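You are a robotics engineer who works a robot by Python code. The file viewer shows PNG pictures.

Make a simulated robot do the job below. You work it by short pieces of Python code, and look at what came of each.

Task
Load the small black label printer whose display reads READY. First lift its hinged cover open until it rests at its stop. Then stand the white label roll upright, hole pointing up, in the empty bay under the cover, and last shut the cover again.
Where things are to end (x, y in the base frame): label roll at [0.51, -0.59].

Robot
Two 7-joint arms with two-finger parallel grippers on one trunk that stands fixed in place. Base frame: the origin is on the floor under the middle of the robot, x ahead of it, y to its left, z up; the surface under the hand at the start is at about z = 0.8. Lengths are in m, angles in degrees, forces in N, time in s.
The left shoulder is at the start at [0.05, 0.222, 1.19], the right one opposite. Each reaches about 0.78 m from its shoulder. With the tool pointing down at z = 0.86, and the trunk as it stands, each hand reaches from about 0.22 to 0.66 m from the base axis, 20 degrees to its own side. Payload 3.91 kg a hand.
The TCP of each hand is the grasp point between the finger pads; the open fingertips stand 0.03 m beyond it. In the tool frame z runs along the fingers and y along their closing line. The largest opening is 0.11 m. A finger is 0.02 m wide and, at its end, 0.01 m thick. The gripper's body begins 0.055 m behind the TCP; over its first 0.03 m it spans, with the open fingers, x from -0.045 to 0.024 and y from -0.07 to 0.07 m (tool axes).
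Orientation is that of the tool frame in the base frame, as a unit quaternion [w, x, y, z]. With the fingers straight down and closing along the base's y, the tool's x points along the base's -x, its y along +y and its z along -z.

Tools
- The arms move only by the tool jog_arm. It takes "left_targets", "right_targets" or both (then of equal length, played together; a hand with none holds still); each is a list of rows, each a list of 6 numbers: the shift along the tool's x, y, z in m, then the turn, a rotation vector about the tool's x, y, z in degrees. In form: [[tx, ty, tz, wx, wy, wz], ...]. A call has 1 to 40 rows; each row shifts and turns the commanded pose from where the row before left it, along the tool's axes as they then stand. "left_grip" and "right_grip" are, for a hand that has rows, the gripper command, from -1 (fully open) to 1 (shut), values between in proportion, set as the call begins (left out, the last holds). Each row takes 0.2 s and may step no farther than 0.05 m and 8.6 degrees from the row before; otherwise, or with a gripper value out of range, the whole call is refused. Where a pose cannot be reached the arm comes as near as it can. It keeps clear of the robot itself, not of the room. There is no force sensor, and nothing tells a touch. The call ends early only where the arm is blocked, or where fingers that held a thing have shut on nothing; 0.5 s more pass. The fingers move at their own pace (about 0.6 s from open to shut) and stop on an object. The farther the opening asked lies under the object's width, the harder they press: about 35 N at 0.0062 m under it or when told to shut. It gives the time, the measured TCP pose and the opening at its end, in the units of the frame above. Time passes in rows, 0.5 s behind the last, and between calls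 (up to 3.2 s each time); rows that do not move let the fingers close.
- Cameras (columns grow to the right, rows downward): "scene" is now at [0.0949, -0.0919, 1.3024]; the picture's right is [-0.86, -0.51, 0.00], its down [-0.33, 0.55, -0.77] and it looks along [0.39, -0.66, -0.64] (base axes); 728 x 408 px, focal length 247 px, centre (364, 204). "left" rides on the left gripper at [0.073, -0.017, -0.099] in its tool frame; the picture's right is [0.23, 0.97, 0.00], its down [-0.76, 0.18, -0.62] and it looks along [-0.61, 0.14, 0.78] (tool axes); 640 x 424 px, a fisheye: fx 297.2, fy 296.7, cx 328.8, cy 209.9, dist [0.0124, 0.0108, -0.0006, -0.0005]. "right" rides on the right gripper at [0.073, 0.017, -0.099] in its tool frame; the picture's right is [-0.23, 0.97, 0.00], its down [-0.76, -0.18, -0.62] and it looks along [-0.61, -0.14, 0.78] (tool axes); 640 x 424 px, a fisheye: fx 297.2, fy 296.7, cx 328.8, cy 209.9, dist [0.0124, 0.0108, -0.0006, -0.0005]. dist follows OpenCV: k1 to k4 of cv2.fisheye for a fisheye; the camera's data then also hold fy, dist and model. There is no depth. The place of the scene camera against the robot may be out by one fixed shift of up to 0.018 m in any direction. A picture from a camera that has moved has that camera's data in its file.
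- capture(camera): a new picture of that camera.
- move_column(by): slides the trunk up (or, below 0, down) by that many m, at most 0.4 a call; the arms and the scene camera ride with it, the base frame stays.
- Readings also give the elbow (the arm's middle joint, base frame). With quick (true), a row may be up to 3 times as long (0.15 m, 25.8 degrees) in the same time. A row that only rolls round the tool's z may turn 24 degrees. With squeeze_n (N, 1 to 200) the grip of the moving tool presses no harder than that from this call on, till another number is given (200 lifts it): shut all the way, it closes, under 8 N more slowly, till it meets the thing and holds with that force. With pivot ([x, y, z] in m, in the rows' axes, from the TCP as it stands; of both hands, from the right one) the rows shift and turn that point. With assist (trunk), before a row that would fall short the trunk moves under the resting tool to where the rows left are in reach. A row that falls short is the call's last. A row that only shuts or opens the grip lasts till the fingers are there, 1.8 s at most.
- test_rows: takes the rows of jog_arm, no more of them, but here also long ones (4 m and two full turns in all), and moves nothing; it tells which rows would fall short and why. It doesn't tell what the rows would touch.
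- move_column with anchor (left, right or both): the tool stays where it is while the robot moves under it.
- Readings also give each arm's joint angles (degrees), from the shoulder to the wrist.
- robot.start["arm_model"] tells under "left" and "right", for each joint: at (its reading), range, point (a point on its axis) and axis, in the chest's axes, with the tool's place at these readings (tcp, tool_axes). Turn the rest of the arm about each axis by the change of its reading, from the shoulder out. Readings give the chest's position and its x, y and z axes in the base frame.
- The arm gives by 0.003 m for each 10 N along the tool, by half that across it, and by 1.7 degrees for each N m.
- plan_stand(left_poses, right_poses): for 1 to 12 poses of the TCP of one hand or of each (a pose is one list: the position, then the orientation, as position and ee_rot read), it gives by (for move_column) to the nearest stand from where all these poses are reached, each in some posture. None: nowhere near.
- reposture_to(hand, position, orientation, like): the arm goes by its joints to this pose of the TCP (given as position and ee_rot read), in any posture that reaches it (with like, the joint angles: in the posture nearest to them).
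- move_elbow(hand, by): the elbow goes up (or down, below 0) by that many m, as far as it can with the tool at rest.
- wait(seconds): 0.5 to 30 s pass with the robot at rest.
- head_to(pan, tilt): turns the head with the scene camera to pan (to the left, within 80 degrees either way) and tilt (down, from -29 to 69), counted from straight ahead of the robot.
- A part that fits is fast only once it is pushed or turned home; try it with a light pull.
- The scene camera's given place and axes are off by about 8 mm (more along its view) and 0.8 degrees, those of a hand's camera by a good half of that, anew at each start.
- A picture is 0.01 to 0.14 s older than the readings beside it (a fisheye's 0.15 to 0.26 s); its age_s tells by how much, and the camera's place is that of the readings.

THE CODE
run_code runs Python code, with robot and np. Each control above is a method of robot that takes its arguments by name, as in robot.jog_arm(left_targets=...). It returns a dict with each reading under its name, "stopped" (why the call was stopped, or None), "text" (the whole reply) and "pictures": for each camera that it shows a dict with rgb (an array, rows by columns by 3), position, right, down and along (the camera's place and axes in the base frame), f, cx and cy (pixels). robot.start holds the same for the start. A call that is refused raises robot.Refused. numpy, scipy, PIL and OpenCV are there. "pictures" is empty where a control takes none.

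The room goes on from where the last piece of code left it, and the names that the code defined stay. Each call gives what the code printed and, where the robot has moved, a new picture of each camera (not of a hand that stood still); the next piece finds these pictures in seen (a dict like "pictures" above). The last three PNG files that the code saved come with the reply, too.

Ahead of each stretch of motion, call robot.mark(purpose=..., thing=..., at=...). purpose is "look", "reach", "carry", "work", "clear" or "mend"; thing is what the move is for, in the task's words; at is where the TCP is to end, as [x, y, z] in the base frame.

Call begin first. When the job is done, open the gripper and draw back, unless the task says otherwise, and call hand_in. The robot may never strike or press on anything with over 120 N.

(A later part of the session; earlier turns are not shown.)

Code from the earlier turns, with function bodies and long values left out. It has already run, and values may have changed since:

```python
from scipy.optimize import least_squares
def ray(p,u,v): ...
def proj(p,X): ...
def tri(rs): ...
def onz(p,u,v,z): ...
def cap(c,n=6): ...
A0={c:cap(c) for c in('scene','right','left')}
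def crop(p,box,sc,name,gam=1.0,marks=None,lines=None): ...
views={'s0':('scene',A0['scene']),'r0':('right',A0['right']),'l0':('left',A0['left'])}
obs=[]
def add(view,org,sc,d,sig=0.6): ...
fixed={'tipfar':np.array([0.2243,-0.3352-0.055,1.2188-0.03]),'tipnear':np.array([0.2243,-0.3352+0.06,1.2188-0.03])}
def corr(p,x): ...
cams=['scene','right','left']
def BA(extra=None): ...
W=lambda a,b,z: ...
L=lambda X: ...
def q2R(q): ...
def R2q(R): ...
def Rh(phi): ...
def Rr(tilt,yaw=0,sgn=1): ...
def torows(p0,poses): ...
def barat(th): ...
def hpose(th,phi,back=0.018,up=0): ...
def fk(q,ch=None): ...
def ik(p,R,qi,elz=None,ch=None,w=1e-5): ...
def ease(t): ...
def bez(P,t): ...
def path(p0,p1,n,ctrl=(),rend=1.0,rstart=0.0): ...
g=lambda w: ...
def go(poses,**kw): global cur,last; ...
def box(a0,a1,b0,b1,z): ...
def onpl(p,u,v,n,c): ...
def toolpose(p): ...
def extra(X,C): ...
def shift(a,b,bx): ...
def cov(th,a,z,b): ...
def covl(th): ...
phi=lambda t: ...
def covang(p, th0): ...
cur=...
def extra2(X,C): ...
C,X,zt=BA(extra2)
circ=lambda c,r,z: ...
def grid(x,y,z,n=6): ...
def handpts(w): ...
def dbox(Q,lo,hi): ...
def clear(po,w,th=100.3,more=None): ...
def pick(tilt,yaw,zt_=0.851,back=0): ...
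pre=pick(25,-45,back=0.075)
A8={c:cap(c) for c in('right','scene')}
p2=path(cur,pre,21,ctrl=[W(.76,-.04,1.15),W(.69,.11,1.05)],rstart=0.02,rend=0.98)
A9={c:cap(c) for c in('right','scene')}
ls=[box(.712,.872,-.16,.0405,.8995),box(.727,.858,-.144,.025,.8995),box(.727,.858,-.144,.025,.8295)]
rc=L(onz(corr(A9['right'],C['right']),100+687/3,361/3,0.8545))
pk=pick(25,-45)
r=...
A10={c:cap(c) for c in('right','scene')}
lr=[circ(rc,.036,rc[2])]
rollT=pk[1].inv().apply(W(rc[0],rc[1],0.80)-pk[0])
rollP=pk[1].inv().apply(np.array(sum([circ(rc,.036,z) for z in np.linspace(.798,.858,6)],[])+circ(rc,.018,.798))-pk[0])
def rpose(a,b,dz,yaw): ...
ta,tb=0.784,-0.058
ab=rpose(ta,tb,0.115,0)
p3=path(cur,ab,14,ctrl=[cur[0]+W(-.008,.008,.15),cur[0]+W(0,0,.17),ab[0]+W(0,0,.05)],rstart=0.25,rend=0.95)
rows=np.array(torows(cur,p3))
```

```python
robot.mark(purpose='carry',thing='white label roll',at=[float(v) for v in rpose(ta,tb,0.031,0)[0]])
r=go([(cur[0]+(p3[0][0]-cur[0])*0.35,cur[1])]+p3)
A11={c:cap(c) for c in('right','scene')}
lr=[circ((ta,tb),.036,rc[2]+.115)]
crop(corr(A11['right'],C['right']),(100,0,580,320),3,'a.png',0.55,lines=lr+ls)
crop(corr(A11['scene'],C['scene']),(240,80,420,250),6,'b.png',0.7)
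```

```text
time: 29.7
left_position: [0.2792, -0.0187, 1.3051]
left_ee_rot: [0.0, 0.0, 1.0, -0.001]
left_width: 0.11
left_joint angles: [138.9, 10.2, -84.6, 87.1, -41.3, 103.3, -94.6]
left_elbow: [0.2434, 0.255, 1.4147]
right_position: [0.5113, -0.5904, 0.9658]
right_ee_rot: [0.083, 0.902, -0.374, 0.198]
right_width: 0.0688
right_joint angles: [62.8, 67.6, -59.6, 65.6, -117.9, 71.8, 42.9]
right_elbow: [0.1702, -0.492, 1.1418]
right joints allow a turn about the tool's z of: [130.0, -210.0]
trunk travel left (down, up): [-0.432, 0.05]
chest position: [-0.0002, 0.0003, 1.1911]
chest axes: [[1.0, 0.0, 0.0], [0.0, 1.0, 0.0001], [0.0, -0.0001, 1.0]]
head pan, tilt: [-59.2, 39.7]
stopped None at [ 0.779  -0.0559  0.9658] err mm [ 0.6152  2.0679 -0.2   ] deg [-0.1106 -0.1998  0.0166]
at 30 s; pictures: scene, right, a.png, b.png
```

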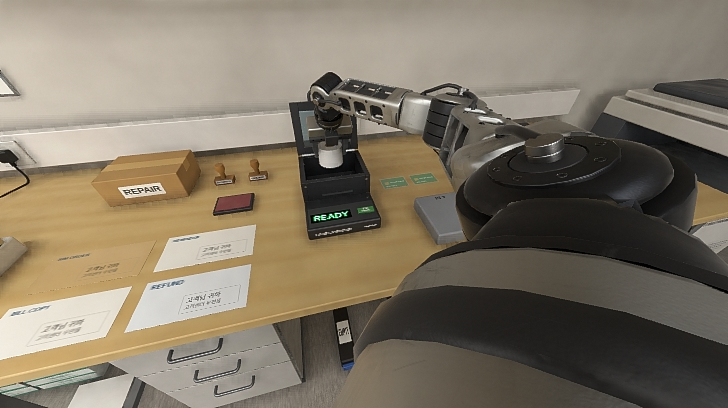

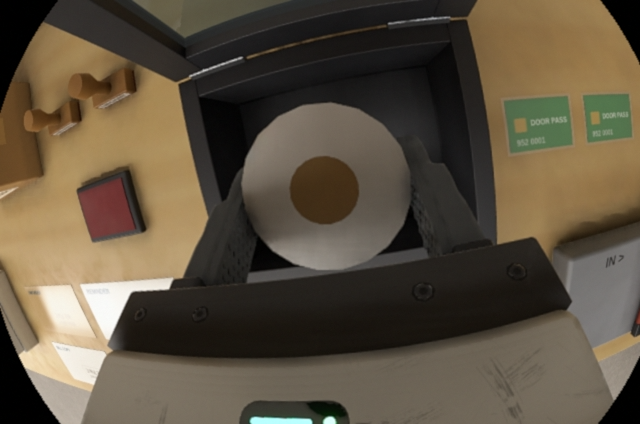

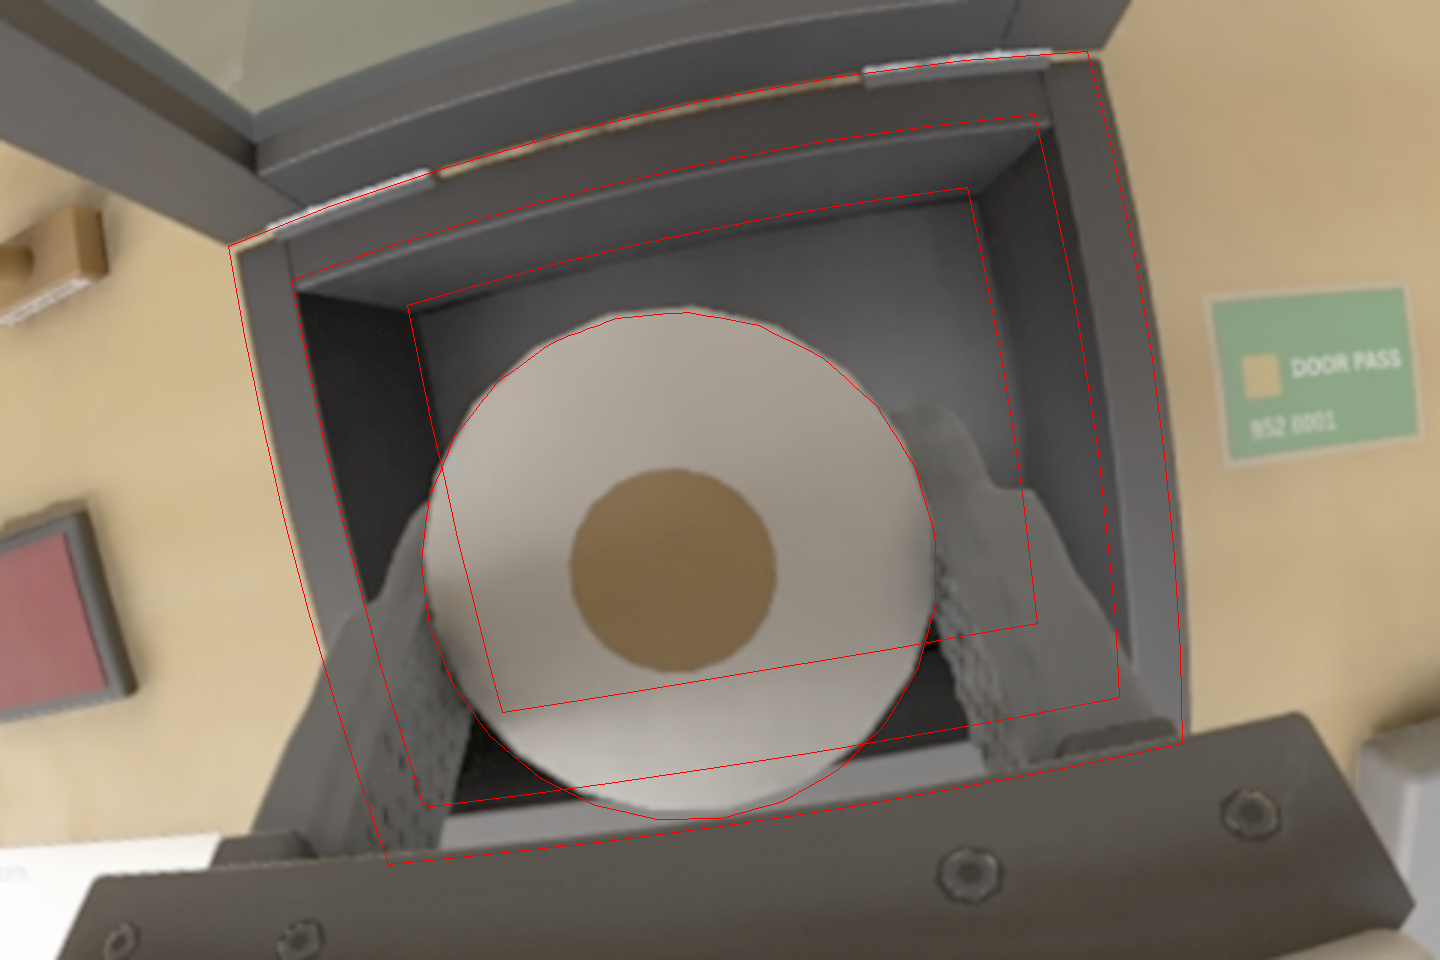

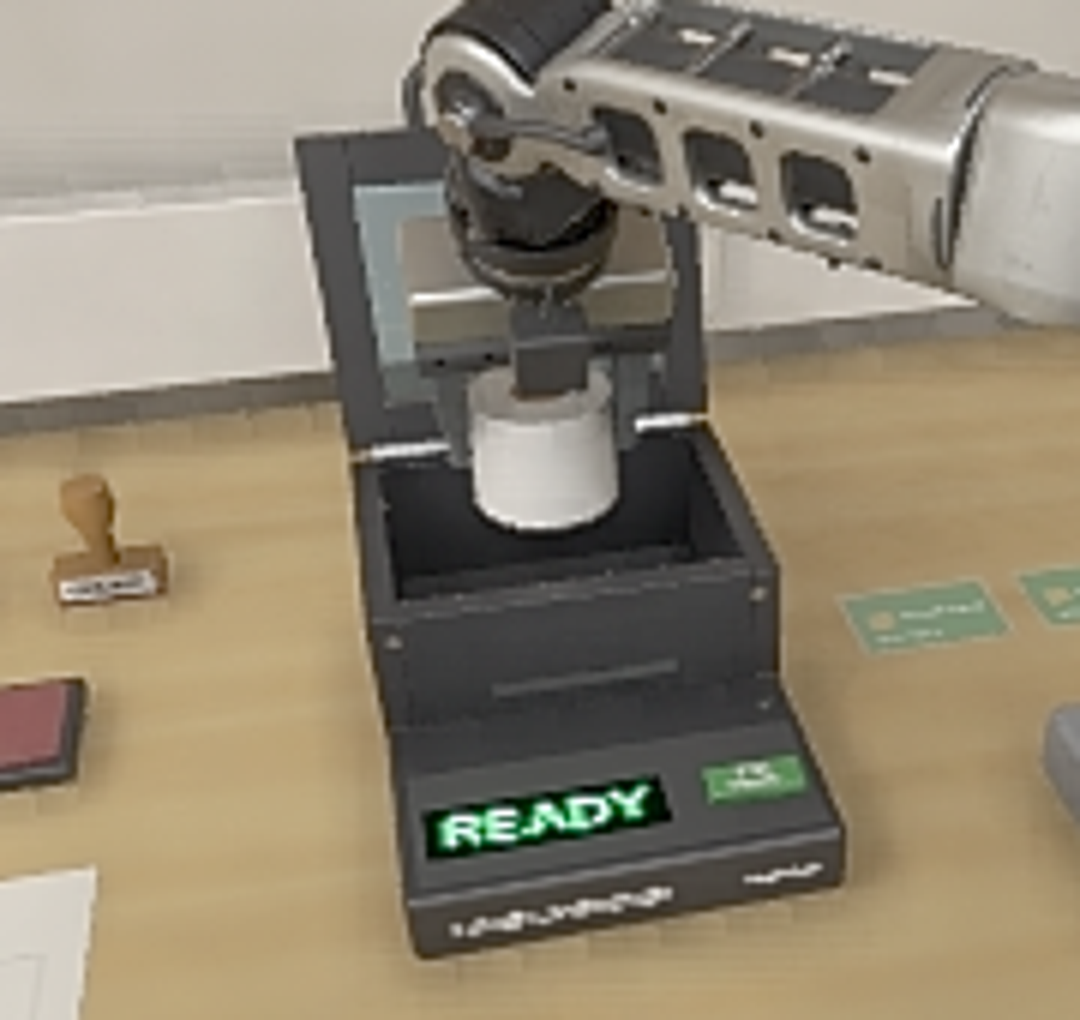

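```python
views['r11']=('right',A11['right']); views['r9']=('right',A9['right']); views['r10']=('right',A10['right']); views['r8']=('right',A8['right'])
add('r11',(100,0),3,dict(oBL=(235,254),oBR=(1099,60),iBL=(296,289),iBR=(1052,124),fBL=(417,313),fBR=(979,194),c1BL=(1204,294),c1BR=(1409,285),c1FR=(1423,438),c1FL=(1226,466),card=(1261,376),e1BR=(219,833)))
add('r9',(100,0),3,dict(roll=(687,361),dTL=(1171,344),dBL=(1269,435),dTR=(1363,32),e1BR=(667,709),oFL=(945,124),iFL=(920,8)))
add('r10',(100,0),3,dict(oFL=(1163,246),dTL=(1348,520),iFL=(1112,18)))
add('r8',(40,0),3,dict(oBL=(279,141),oBR=(515,627),oFR=(198,880),iBL=(258,200),iBR=(470,621),iFR=(200,830),fBR=(411,577),fFR=(184,748),card=(391,781),c1BL=(414,730),c1FL=(331,794),c1BR=(496,834),screwRb=(105,827)))
def BA2():
    names=sorted({o[1] for o in obs if o[1] not in fixed and sum(q[1]==o[1] for q in obs)>1})
    Xi=[X[n] if n in X else tri([ray(views[o[0]][1],*o[2]) for o in obs if o[1]==n])[0] for n in names]
    vs=[k for k in views if k[0]=='r']; nv=6*len(vs)
    def res(x):
        C={c:x[6*i:6*i+6] for i,c in enumerate(cams)}; zt=x[18]; D=dict(zip(vs,x[19:19+nv].reshape(-1,6)))
        Y=dict(zip(names,x[19+nv:].reshape(-1,3))); Y.update(fixed)
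        V={k:corr(p,C[c]+D.get(k,0)) for k,(c,p) in views.items()}
        r=[(proj(V[v],Y[n])-uv)/sg for v,n,uv,sg in obs if n in Y]
        r+=[C['scene'][:3]/0.010,C['scene'][3:]/np.radians(.6)]
        for c in('right','left'): r+=[C[c][:3]/0.003,C[c][3:]/np.radians(.35)]
        for d in D.values(): r+=[d[:3]/0.0008,d[3:]/np.radians(.15)]
        r+=[[(Y[n][2]-zt)/0.0007] for n in names if n[:2] in('e1','e2','e3','c1','c2','ca')]
        r+=extra2(Y,C)+[(Y['fBL']-Y['iBL'])[:2]/.0003,[(Y['fBL']-Y['fBR'])[2]/.0003]]
        return np.concatenate(r)
    so=least_squares(res,np.r_[np.concatenate([C[c] for c in cams]),0.8,np.zeros(nv),np.ravel(Xi)],loss='soft_l1',x_scale=0.01,max_nfev=25)
    x=so.x; print(so.cost,len(so.fun),x[18])
    return {c:x[6*i:6*i+6] for i,c in enumerate(cams)},dict(zip(names,x[19+nv:].reshape(-1,3))),x[18]
C,X,zt=BA2()
for c in cams: print(c,C[c][:3],np.degrees(C[c][3:]))
for n in X:
    if n[0] in 'oifdr' or n in('FL','BR'): print(n,L(X[n]))
print('bay centre',np.mean([X['i'+k] for k in('FL','FR','BL','BR')],0))
```

```text
83.56489970528892 516 0.7999125883882352
scene [-0.0018  0.011   0.0005] [-0.0582 -0.0907 -0.4151]
right [ 0.0001 -0.0014  0.0002] [-0.4595 -0.0156 -0.7101]
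left [0.0009 0.0021 0.0004] [-0.3555 -0.2806  0.1315]
BR [ 0.8676 -0.158   0.9158]
FL [0.712  0.0391 0.9156]
dBL [0.6088 0.0263 0.8404]
dBR [ 0.6089 -0.0826  0.8405]
dTL [0.6421 0.0262 0.8402]
dTR [ 0.642  -0.0826  0.8403]
fBL [0.8555 0.0246 0.8279]
fBR [ 0.8555 -0.1442  0.828 ]
fFR [ 0.727  -0.1443  0.828 ]
iBL [0.8558 0.0249 0.8991]
iBR [ 0.8556 -0.1441  0.899 ]
iFL [0.726  0.0243 0.899 ]
iFR [ 0.7266 -0.1439  0.899 ]
oBL [0.8695 0.0395 0.8991]
oBR [ 0.8694 -0.1585  0.8991]
oFL [0.7116 0.0394 0.8992]
oFR [ 0.7121 -0.159   0.8991]
roll [0.7286 0.0957 0.8542]
bay centre [ 0.5171 -0.6015  0.899 ]
at 30 s; pictures: none, as the robot has not moved
```

```python
pl=rpose(ta,tb,0.0268,0); print(clear(pl,.07))
r=go([rpose(ta,tb,d,0) for d in(.107,.092,.074,.057,.043,.034,.029,.0268)])
A12={c:cap(c) for c in('right','scene')}
ls=[box(.712,.8695,-.159,.0395,.899),box(.7265,.8556,-.144,.0246,.899),box(.7265,.8556,-.144,.0246,.828)]
crop(corr(A12['right'],C['right']),(100,0,580,320),3,'a.png',0.55,lines=ls)
crop(corr(A12['scene'],C['scene']),(240,80,420,250),6,'b.png',0.7)
def hole(p,bx=(270,130,380,250)):
    a=p['rgb'][bx[1]:bx[3],bx[0]:bx[2]].astype(float); m=(a[...,0]-a[...,2])/(a[...,0]+1)>0.35
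    v,u=np.nonzero(m); return u.mean()+bx[0]+.5,v.mean()+bx[1]+.5,np.sqrt(m.sum()/np.pi)
for A in(A10,A11,A12): print(hole(A['right']))
print(shift(A0['scene'],A12['scene'],(300,200,390,245)))
```

```text
[ 7.6 64.2 49.8 99.5]
time: 31.5
left_position: [0.2788, -0.0182, 1.3053]
left_ee_rot: [0.0, 0.0, 1.0, -0.001]
left_width: 0.11
left_joint angles: [138.9, 10.2, -84.6, 87.2, -41.3, 103.3, -94.6]
left_elbow: [0.2434, 0.255, 1.4147]
right_position: [0.5099, -0.5912, 0.8805]
right_ee_rot: [0.087, 0.901, -0.376, 0.2]
right_width: 0.0688
right_joint angles: [54.5, 63.3, -61.5, 59.2, -119.0, 60.1, 44.5]
right_elbow: [0.1747, -0.4794, 1.1119]
right joints allow a turn about the tool's z of: [130.0, -220.0]
trunk travel left (down, up): [-0.432, 0.05]
chest position: [-0.0005, 0.0007, 1.1913]
chest axes: [[1.0, 0.0, 0.0004], [0.0, 1.0, -0.0004], [-0.0004, 0.0004, 1.0]]
head pan, tilt: [-59.2, 39.7]
stopped None at [ 0.7786 -0.0575  0.8805] err mm [0.191  0.5122 2.7   ] deg [-0.4935  0.1821  0.1934]
(np.float64(324.35915492957747), np.float64(190.1967688483844), np.float64(33.94996462253688))
(np.float64(324.38349514563106), np.float64(190.17529665587918), np.float64(34.355393433484295))
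(np.float64(324.3468419625915), np.float64(190.2386825698021), np.float64(34.2672609079279))
[ 0.1686 -0.0143]
at 32 s; pictures: scene, right, a.png, b.png
```

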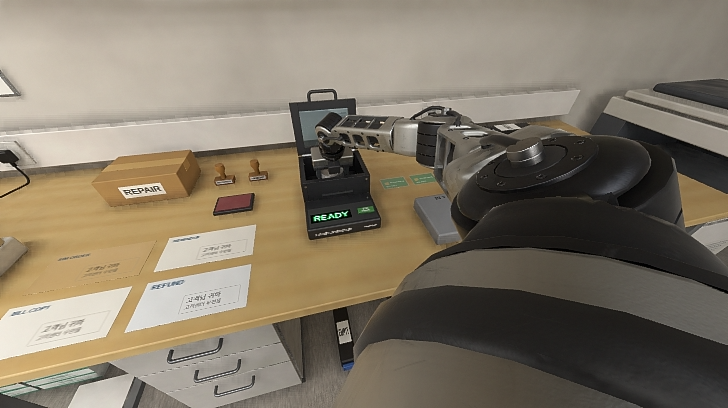

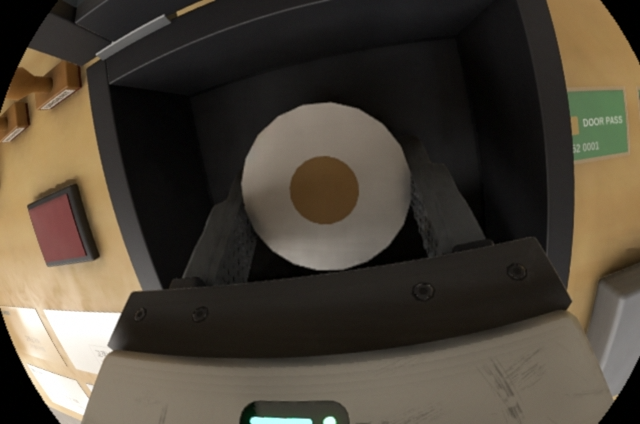

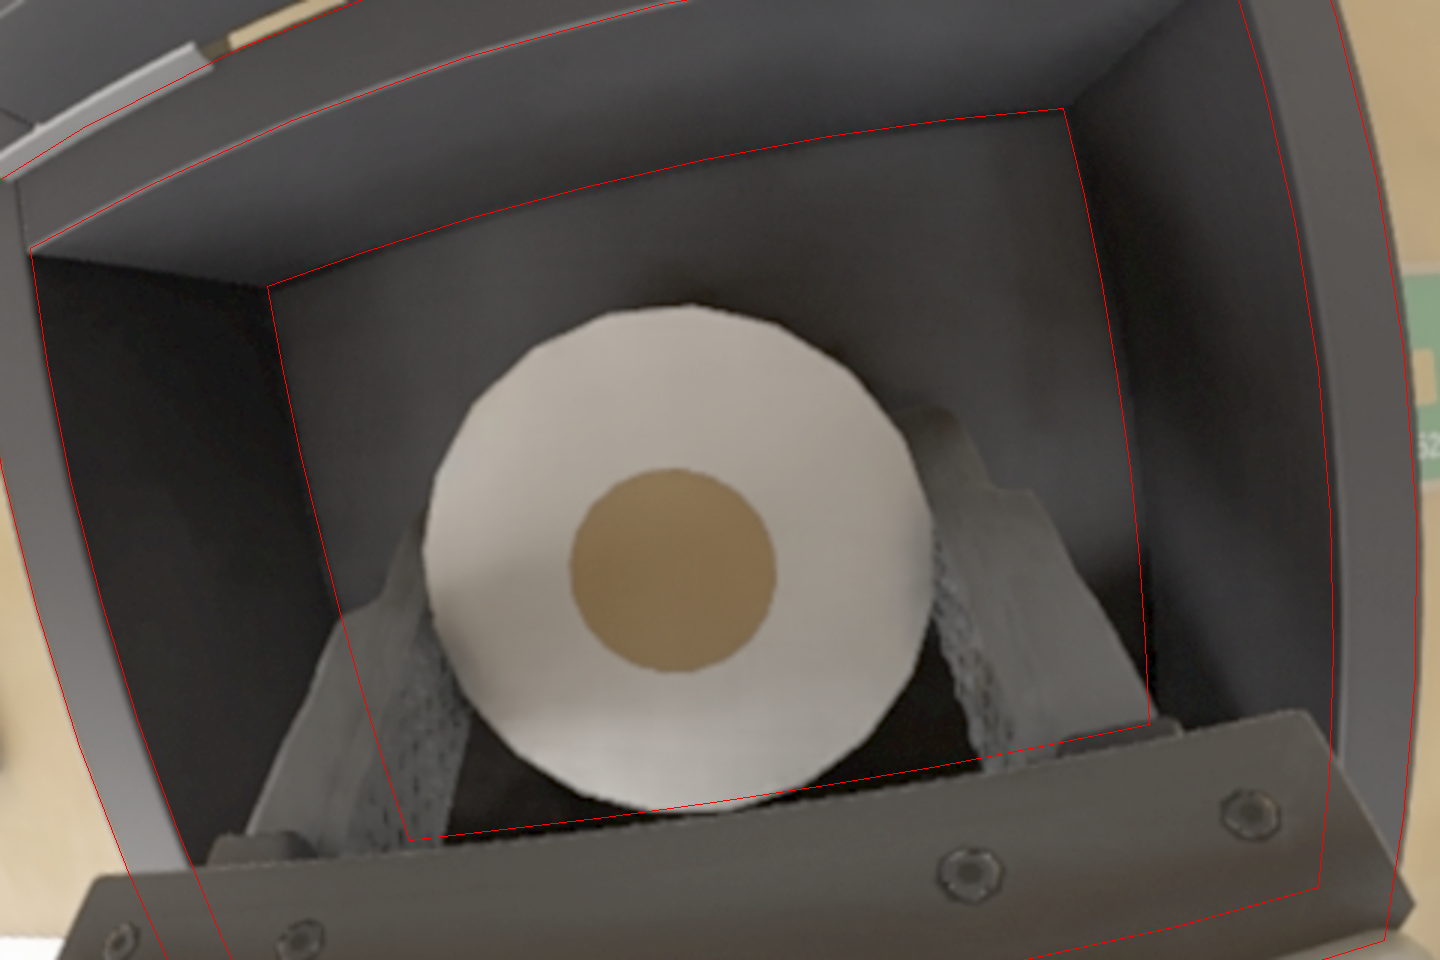

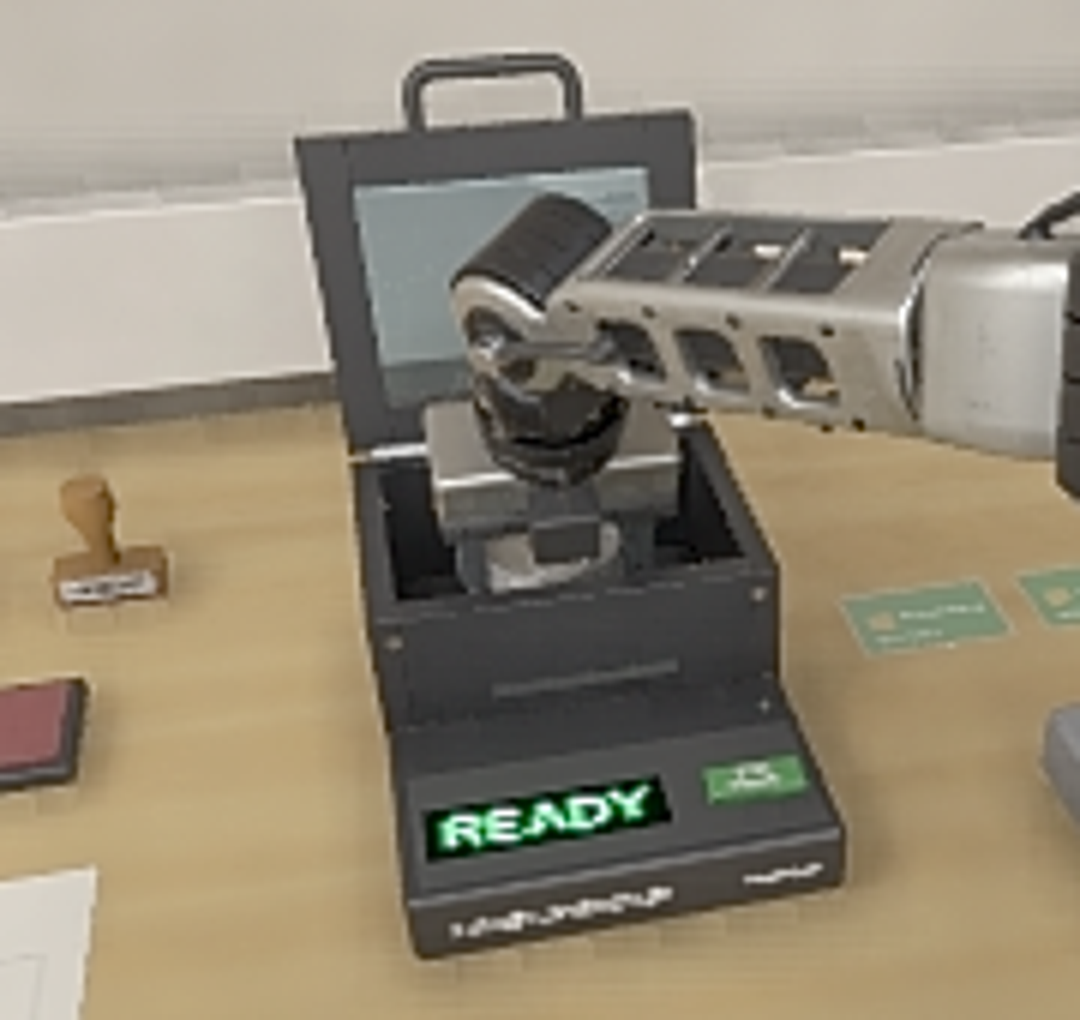

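```python
up=[rpose(ta+da,tb,d,0) for da,d in((0,.029),(0,.030),(0,.036),(-.002,.052),(-.005,.075),(-.008,.098),(-.01,.115))]
robot.mark(purpose='clear',thing='white label roll',at=[float(v) for v in up[-1][0]])
r=go(up,right_grip=g(0.09))
A13={c:cap(c) for c in('right','scene')}
crop(corr(A13['right'],C['right']),(100,0,580,320),3,'a.png',0.55,lines=ls+[circ((ta,tb),.0355,.885)])
hp=hpose(100.0,45,0.05)
p4=path(cur,hp,16,ctrl=[W(.75,-.058,1.08),W(.80,-.059,1.18)],rend=0.9)
rows=np.array(torows(cur,p4)); print(np.linalg.norm(rows[:,:3],axis=1),np.linalg.norm(rows[:,3:],axis=1).max())
for p in p4: print(L(p[0]),clear(p,.018))
print(robot.test_rows(right_targets=torows(cur,p4+[hpose(100,45,.017)]+[hpose(t,min(phi(t),50),.017) for t in range(90,-1,-10)]))['text'])
```

```text
time: 33.3
left_position: [0.2791, -0.0185, 1.3051]
left_ee_rot: [0.0, 0.0, 1.0, -0.001]
left_width: 0.11
left_joint angles: [138.9, 10.2, -84.6, 87.1, -41.3, 103.3, -94.6]
left_elbow: [0.2434, 0.255, 1.4147]
right_position: [0.5035, -0.5833, 0.9656]
right_ee_rot: [0.083, 0.902, -0.374, 0.198]
right_width: 0.0899
right_joint angles: [61.0, 69.3, -58.6, 69.6, -118.0, 72.4, 45.3]
right_elbow: [0.1603, -0.4934, 1.1421]
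right joints allow a turn about the tool's z of: [130.0, -220.0]
trunk travel left (down, up): [-0.432, 0.05]
chest position: [-0.0002, 0.0004, 1.1911]
chest axes: [[1.0, 0.0, 0.0], [0.0, 1.0, 0.0], [0.0, 0.0, 1.0]]
head pan, tilt: [-59.2, 39.7]
stopped None at [ 0.7685 -0.0564  0.9656] err mm [ 0.0793  1.5729 -0.4   ] deg [-0.1106 -0.1998  0.0166]
[0.0109 0.0149 0.018  0.0201 0.0212 0.0213 0.0206 0.019  0.0171 0.0151 0.0137 0.0129 0.0127 0.0123 0.0111 0.0088] 8.25113532432494
[ 0.7669 -0.058   0.9768] [ 60.7 119.8  80.9  81.4]
[ 0.7654 -0.058   0.9916] [ 70.2 131.3  90.1  85.6]
[ 0.7646 -0.058   1.0095] [ 84.2 146.4  93.3  93.6]
[ 0.7651 -0.0581  1.0296] [101.6 164.4  94.8 105.8]
[ 0.7673 -0.0582  1.0507] [121.2 184.1  94.8 116.5]
[ 0.7716 -0.0583  1.0716] [141.6 204.6  92.8 103.8]
[ 0.7781 -0.0584  1.0911] [161.7 224.7  88.7  93.4]
[ 0.7866 -0.0585  1.1081] [180.4 243.3  85.3  85.4]
[ 0.797  -0.0586  1.1217] [192.5 259.7  83.6  77.5]
[ 0.8088 -0.0587  1.1311] [198.5 273.3  81.9  70.1]
[ 0.8214 -0.0588  1.1363] [201.4 283.8  77.9  62.7]
[ 0.8343 -0.0589  1.1373] [201.3 287.1  69.7  54.4]
[ 0.8468 -0.059   1.1349] [198.9 287.3  59.3  44.5]
[ 0.8581 -0.059   1.1301] [194.4 285.3  47.9  33.5]
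[ 0.8676 -0.059   1.1242] [188.6 281.7  37.3  23.3]
[ 0.8746 -0.059   1.1189] [183.5 278.3  28.9  15.6]
every row is in reach
at 33 s; pictures: scene, right, a.png
```

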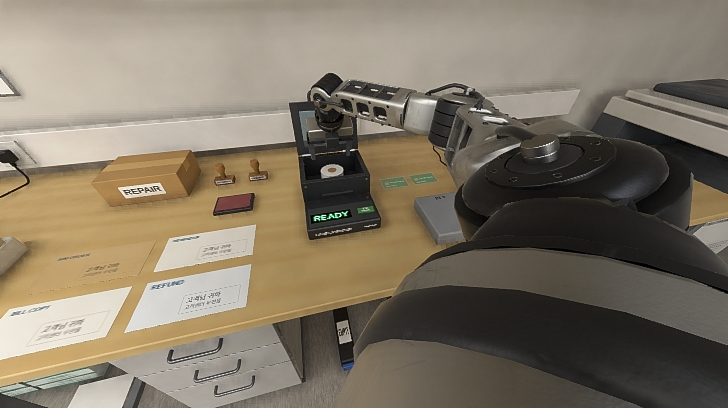

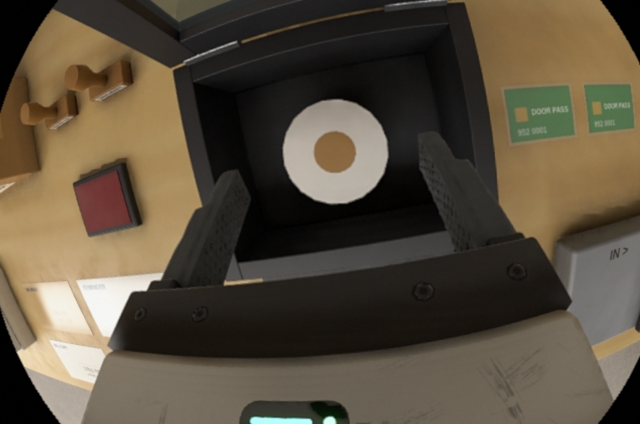

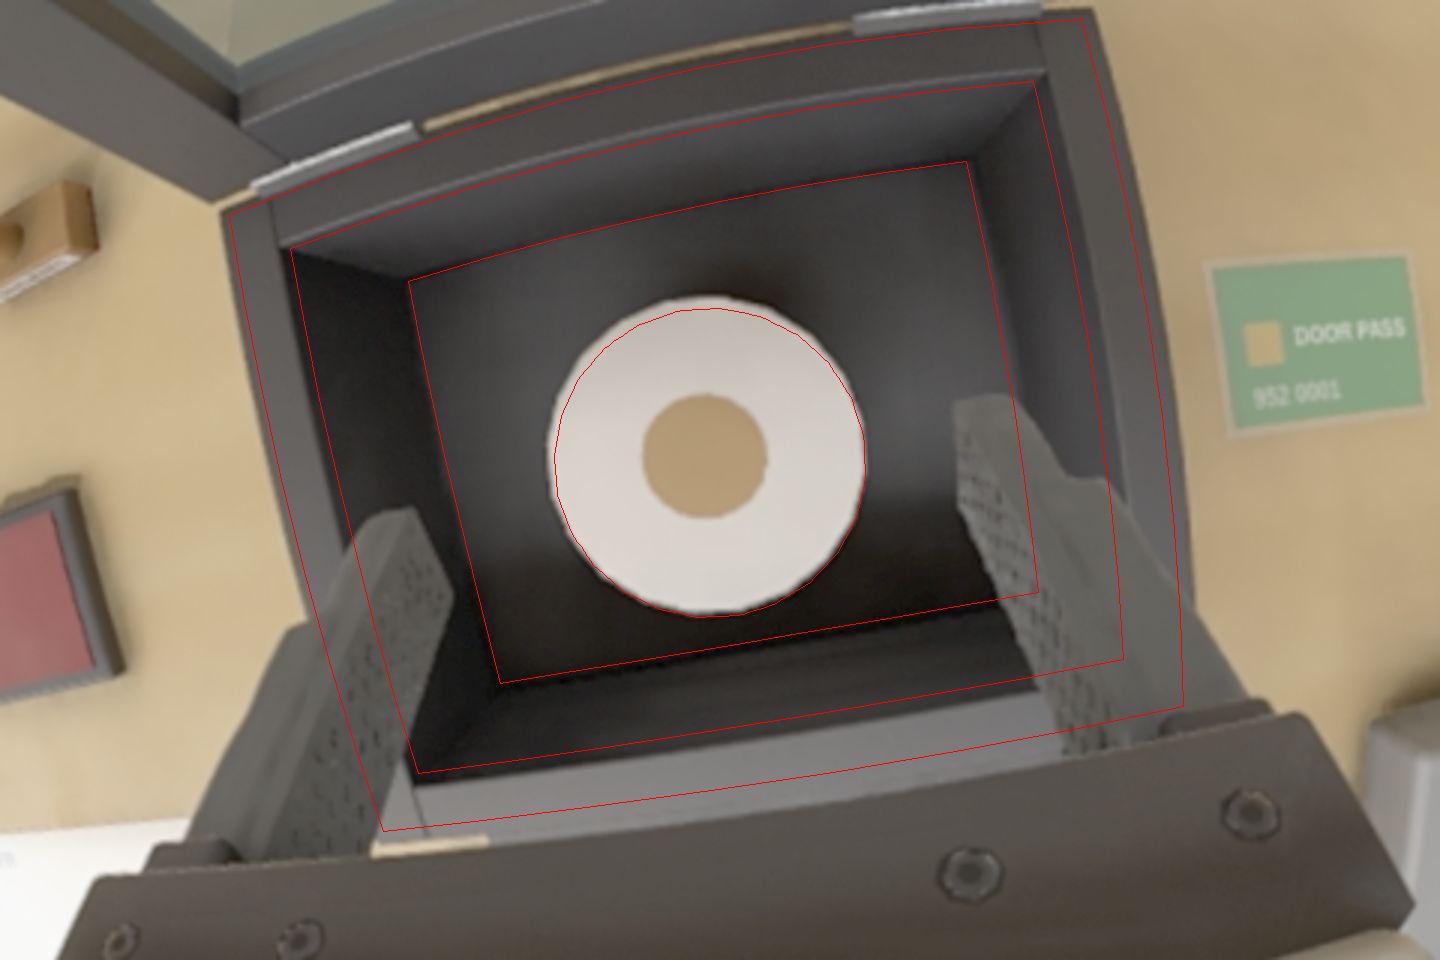

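```python
robot.mark(purpose='reach',thing='hinged cover of the label printer (its handle)',at=[float(v) for v in hpose(100,45,.017)[0]])
r=go(p4,right_grip=g(0.018))
A14={c:cap(c) for c in('right','scene')}
print(covang(A14['right'],100),shift(A0['scene'],A14['scene'],(300,200,390,245)))
crop(corr(A14['right'],C['right']),(120,0,520,300),4,'a.png',0.6,lines=covl(100.0))
```

```text
time: 36.9
left_position: [0.2792, -0.0186, 1.3051]
left_ee_rot: [0.0, 0.0, 1.0, -0.001]
left_width: 0.11
left_joint angles: [138.9, 10.2, -84.6, 87.1, -41.3, 103.3, -94.6]
left_elbow: [0.2434, 0.255, 1.4147]
right_position: [0.5782, -0.6586, 1.1191]
right_ee_rot: [0.353, 0.853, 0.356, 0.144]
right_width: 0.0176
right_joint angles: [85.3, 59.0, -62.3, 45.9, -130.7, 65.7, -59.4]
right_elbow: [0.2194, -0.4668, 1.1857]
right joints allow a turn about the tool's z of: [240.0, -110.0]
trunk travel left (down, up): [-0.432, 0.05]
chest position: [-0.0002, 0.0004, 1.1911]
chest axes: [[1.0, 0.0, 0.0], [0.0, 1.0, 0.0], [0.0, 0.0, 1.0]]
head pan, tilt: [-59.2, 39.7]
stopped None at [ 0.8745 -0.0569  1.1191] err mm [-0.0346  2.1486  0.2301] deg [ 0.1719 -0.1085 -0.3516]
99.49999999999963 [ 0.1449 -0.0455]
at 37 s; pictures: scene, right, a.png
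```

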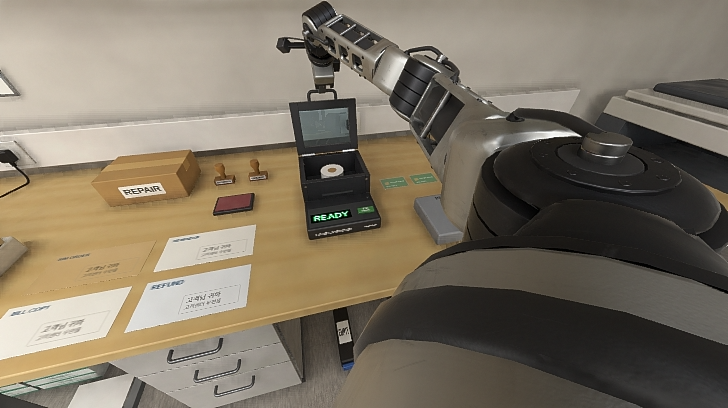

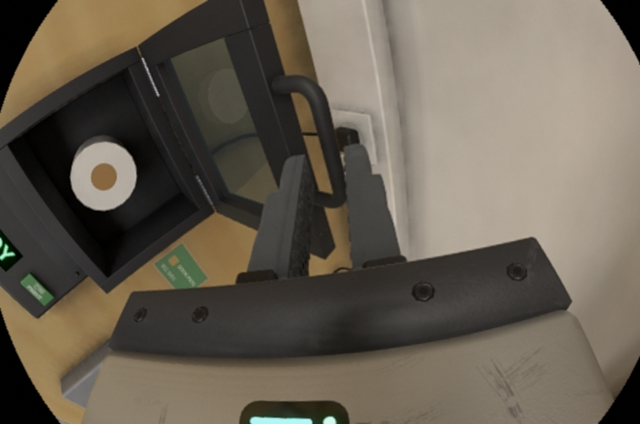

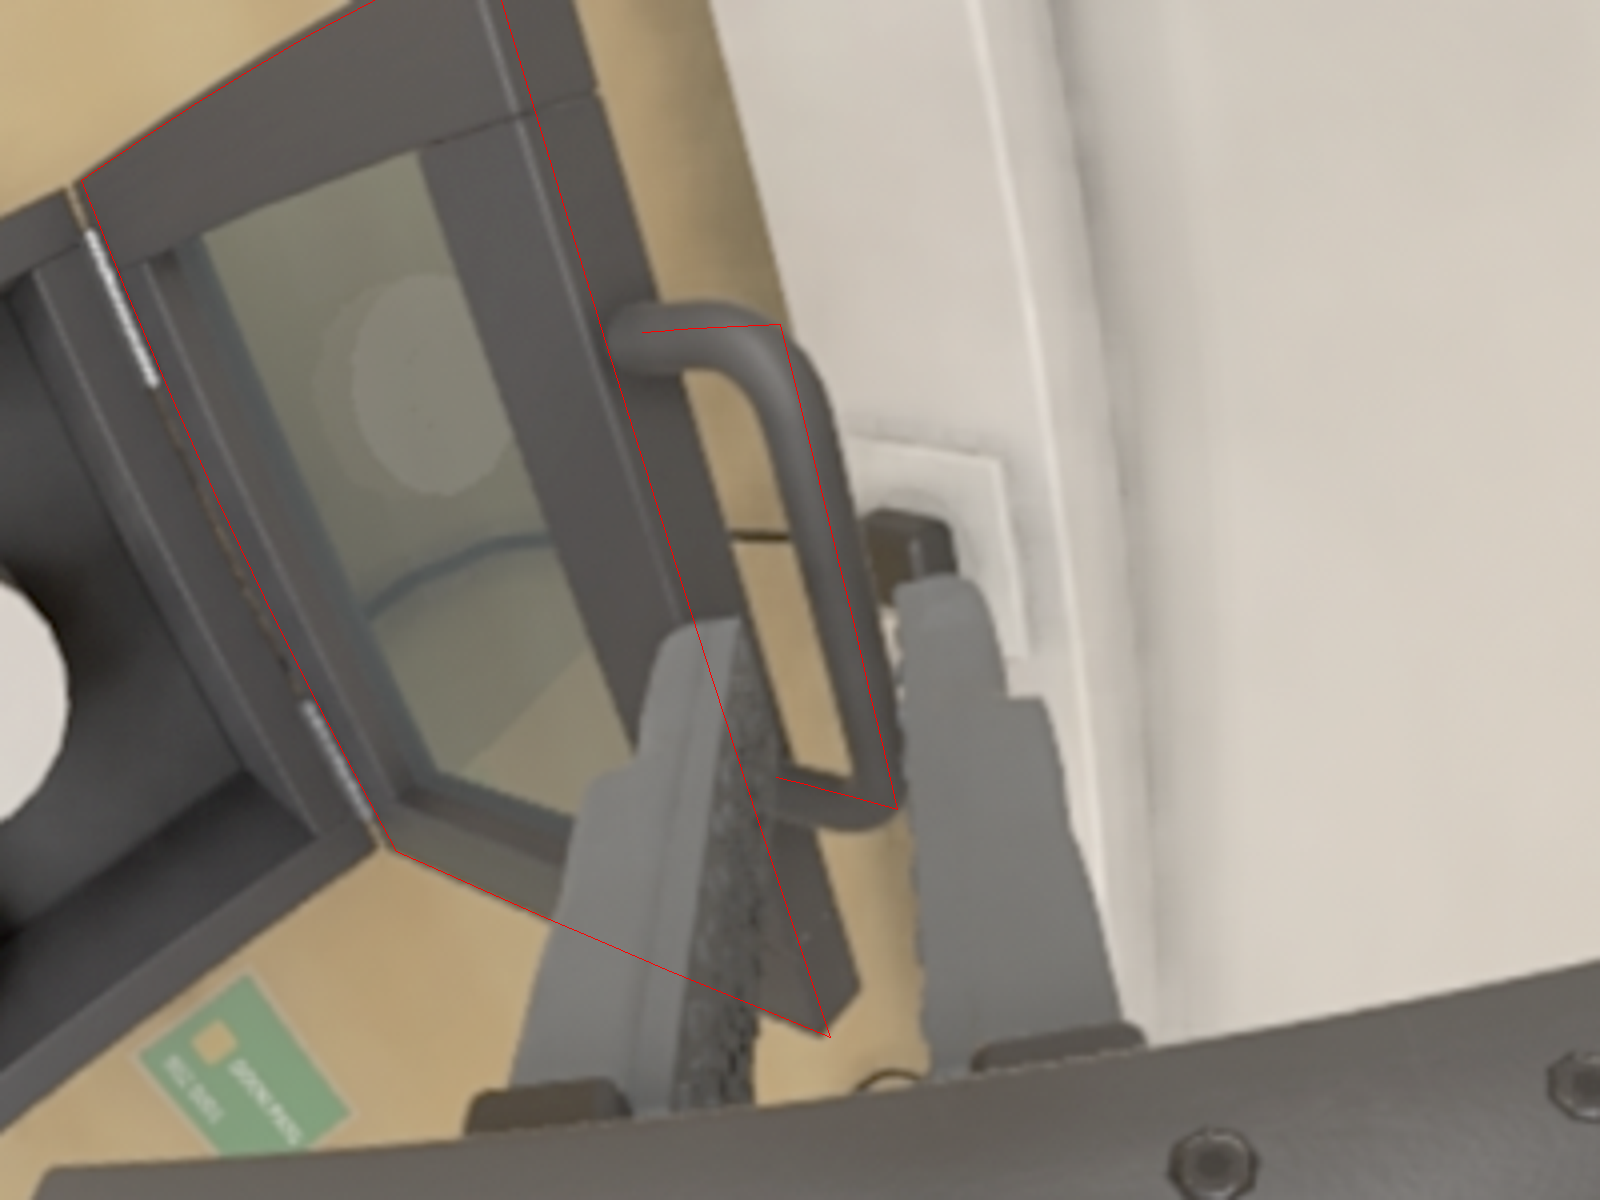

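```python
r=go(path(cur,hpose(99.7,45,0.0165),4))
r=go([cur],right_grip=1,squeeze_n=15)
A15={c:cap(c,3) for c in('right','scene')}
sh=shift(A0['scene'],A15['scene'],(300,200,390,245)); print(sh)
crop(A15['right'],(120,0,520,300),3,'a.png',0.6)
phc=lambda t:float(np.interp(t,[0,35,70,85,99.7],[39,43,48,48,45]))
arc=[hpose(t,phc(t),0.0165) for t in(98,94.5,89.5,83.5,77,70,63,56,49,42,35,28,21.5,15.5,10.5,6.5,3.5,1.5,0.3,-0.3)]
if 0.007<r['right_width']<0.013 and np.abs(sh).max()<0.6:
    robot.mark(purpose='work',thing='hinged cover of the label printer (shut it)',at=[float(v) for v in arc[-1][0]])
    r=go(arc)
    A16={c:cap(c) for c in('right','scene')}
    print(shift(A0['scene'],A16['scene'],(300,208,390,245)))
    crop(A16['right'],(120,0,520,300),3,'b.png',0.6)
```

```text
time: 38.2
left_position: [0.2792, -0.0185, 1.3051]
left_ee_rot: [0.0, 0.0, 1.0, -0.001]
left_width: 0.11
left_joint angles: [138.9, 10.2, -84.6, 87.1, -41.3, 103.3, -94.6]
left_elbow: [0.2434, 0.255, 1.4147]
right_position: [0.5953, -0.6763, 1.0939]
right_ee_rot: [0.353, 0.853, 0.356, 0.144]
right_width: 0.0176
right_joint angles: [86.6, 51.4, -62.1, 28.8, -129.9, 58.0, -67.0]
right_elbow: [0.2498, -0.4434, 1.1886]
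right joints allow a turn about the tool's z of: [240.0, -100.0]
trunk travel left (down, up): [-0.432, 0.05]
chest position: [-0.0001, 0.0004, 1.1911]
chest axes: [[1.0, 0.0, -0.0001], [0.0, 1.0, -0.0001], [0.0001, 0.0001, 1.0]]
head pan, tilt: [-59.2, 39.7]
stopped None at [ 0.8992 -0.0573  1.0939] err mm [ 1.833   1.7244 -1.4885] deg [ 0.1719 -0.1085 -0.3516]
time: 38.9
left_position: [0.2792, -0.0186, 1.3052]
left_ee_rot: [0.0, 0.0, 1.0, -0.001]
left_width: 0.11
left_joint angles: [138.9, 10.2, -84.6, 87.1, -41.3, 103.3, -94.6]
left_elbow: [0.2434, 0.255, 1.4147]
right_position: [0.594, -0.6763, 1.0956]
right_ee_rot: [0.351, 0.855, 0.352, 0.146]
right_width: 0.0099
right_joint angles: [86.5, 51.6, -62.1, 29.2, -129.8, 58.2, -66.4]
right_elbow: [0.249, -0.4456, 1.1876]
right joints allow a turn about the tool's z of: [240.0, -100.0]
trunk travel left (down, up): [-0.432, 0.05]
chest position: [-0.0002, 0.0004, 1.1912]
chest axes: [[1.0, 0.0, 0.0], [0.0, 1.0, 0.0], [0.0, 0.0, 1.0]]
head pan, tilt: [-59.2, 39.7]
stopped None at [ 0.8982 -0.0582  1.0956] err mm [0.9137 0.8051 0.2115] deg [ 0.3005 -0.0275  0.2354]
[ 0.1243 -0.0609]
time: 43.2
left_position: [0.2789, -0.0182, 1.3052]
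left_ee_rot: [0.0, 0.0, 1.0, -0.001]
left_width: 0.11
left_joint angles: [138.9, 10.2, -84.6, 87.1, -41.3, 103.3, -94.6]
left_elbow: [0.2434, 0.255, 1.4147]
right_position: [0.4346, -0.5163, 0.9211]
right_ee_rot: [0.397, 0.833, 0.348, 0.163]
right_width: 0.0099
right_joint angles: [49.7, 84.3, -77.1, 109.6, -160.5, 62.2, 9.2]
right_elbow: [0.0911, -0.515, 1.1618]
right joints allow a turn about the tool's z of: [160.0, -180.0]
trunk travel left (down, up): [-0.432, 0.05]
chest position: [-0.0004, 0.0007, 1.1912]
chest axes: [[1.0, 0.0, 0.0003], [0.0, 1.0, -0.0003], [-0.0003, 0.0003, 1.0]]
head pan, tilt: [-59.2, 39.7]
stopped None at [ 0.6724 -0.0578  0.9211] err mm [0.4496 1.2294 1.286 ] deg [ 0.1489 -0.003  -0.3488]
[ 0.1065 -0.1022]
at 43 s; pictures: scene, right, a.png, b.png
```

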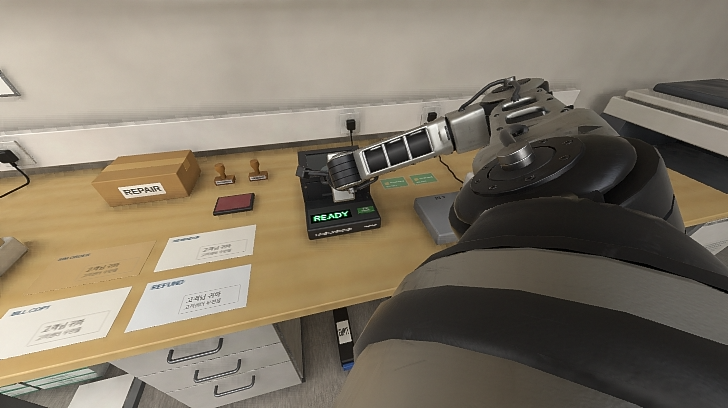

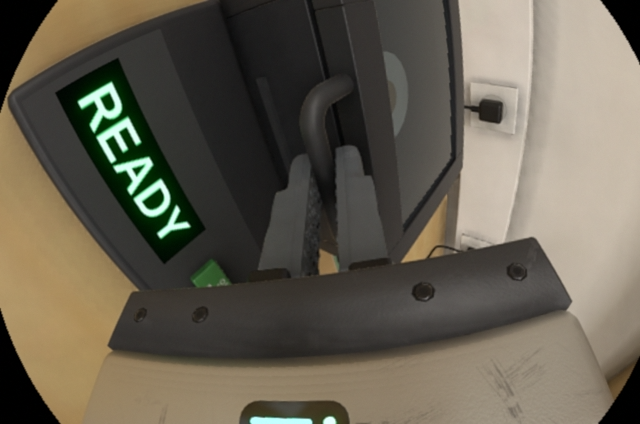

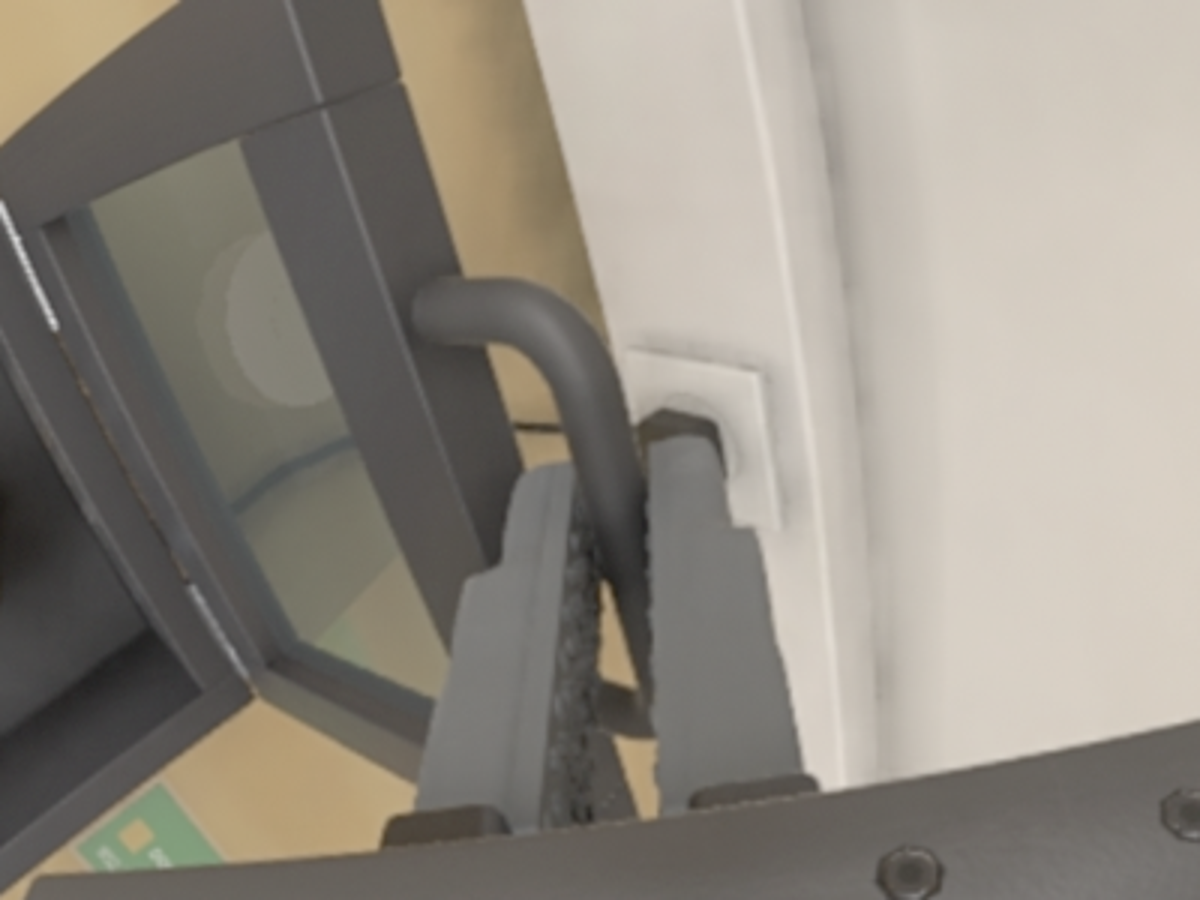

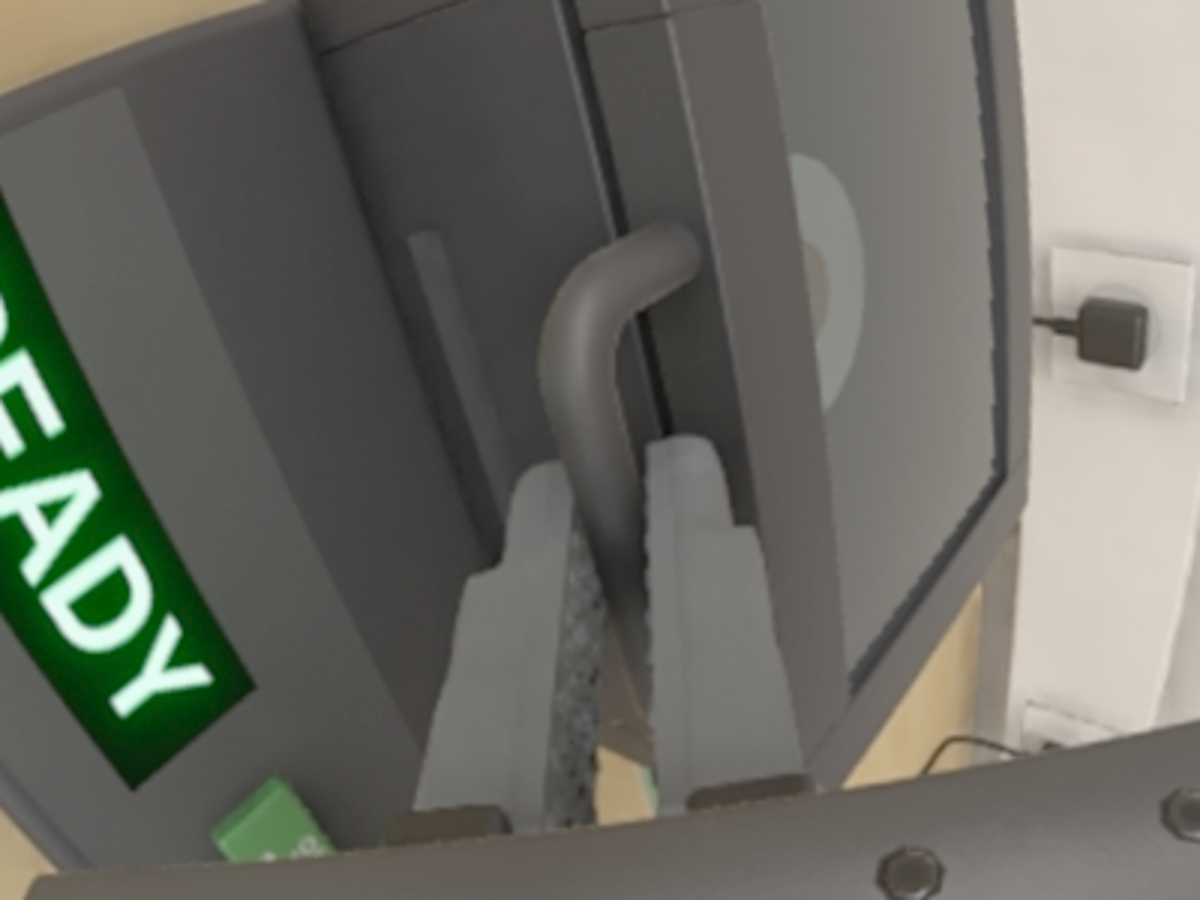

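```python
end=(W(.575,-.075,1.07),Rh(48))
robot.mark(purpose='clear',thing='hinged cover of the label printer',at=[float(v) for v in end[0]])
r=go([hpose(-0.3,39,0.0165),hpose(-0.3,39,0.0165),hpose(-0.2,39,0.02),hpose(0,39.5,0.033),hpose(0,40,0.055),hpose(0,41,0.08)],right_grip=g(0.02))
r=go(path(cur,end,6,ctrl=[hpose(0,41,0.12)[0]]),right_grip=-1)
A17={c:cap(c) for c in('right','scene','left')}
print(shift(A0['scene'],A17['scene'],(300,200,390,245)),shift(A0['scene'],A17['scene'],(295,172,375,195)))
crop(A17['scene'],(255,130,405,255),7,'a.png',0.7)
crop(A17['left'],(10,20,180,190),6,'b.png',0.8)
crop(A17['right'],(100,0,460,260),4,'c.png',0.6)
```

```text
time: 45.1
left_position: [0.2792, -0.0186, 1.3051]
left_ee_rot: [0.0, 0.0, 1.0, -0.001]
left_width: 0.11
left_joint angles: [138.9, 10.2, -84.6, 87.1, -41.3, 103.3, -94.6]
left_elbow: [0.2434, 0.255, 1.4147]
right_position: [0.4002, -0.4826, 0.9638]
right_ee_rot: [0.385, 0.839, 0.35, 0.157]
right_width: 0.0199
right_joint angles: [51.6, 90.9, -74.1, 123.6, -154.7, 70.3, 8.0]
right_elbow: [0.0646, -0.5188, 1.1867]
right joints allow a turn about the tool's z of: [160.0, -180.0]
trunk travel left (down, up): [-0.432, 0.05]
chest position: [-0.0001, 0.0004, 1.1911]
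chest axes: [[1.0, 0.0, -0.0001], [0.0, 1.0, 0.0001], [0.0001, -0.0001, 1.0]]
head pan, tilt: [-59.2, 39.7]
stopped None at [ 0.6242 -0.0583  0.9638] err mm [-0.1894  0.7344  0.9153] deg [-0.155  -0.1296 -0.3471]
time: 46.7
left_position: [0.2791, -0.0186, 1.305]
left_ee_rot: [0.0, 0.0, 1.0, -0.001]
left_width: 0.11
left_joint angles: [138.9, 10.2, -84.6, 87.2, -41.3, 103.3, -94.5]
left_elbow: [0.2434, 0.255, 1.4147]
right_position: [0.3538, -0.4586, 1.0696]
right_ee_rot: [0.332, 0.861, 0.358, 0.14]
right_width: 0.1103
right_joint angles: [67.8, 101.4, -65.0, 135.4, -126.5, 82.4, -7.1]
right_elbow: [0.0127, -0.5201, 1.2132]
right joints allow a turn about the tool's z of: [180.0, -170.0]
trunk travel left (down, up): [-0.432, 0.05]
chest position: [-0.0002, 0.0004, 1.1913]
chest axes: [[1.0, 0.0, 0.0], [0.0, 1.0, 0.0], [0.0, 0.0, 1.0]]
head pan, tilt: [-59.2, 39.7]
stopped None at [ 0.5745 -0.0741  1.0696] err mm [-0.5465  0.8952 -0.4   ] deg [-0.2531  0.297  -0.0405]
[ 0.1898 -0.0417] [-0.088   0.1551]
at 47 s; pictures: scene, right, a.png, b.png, c.png
```

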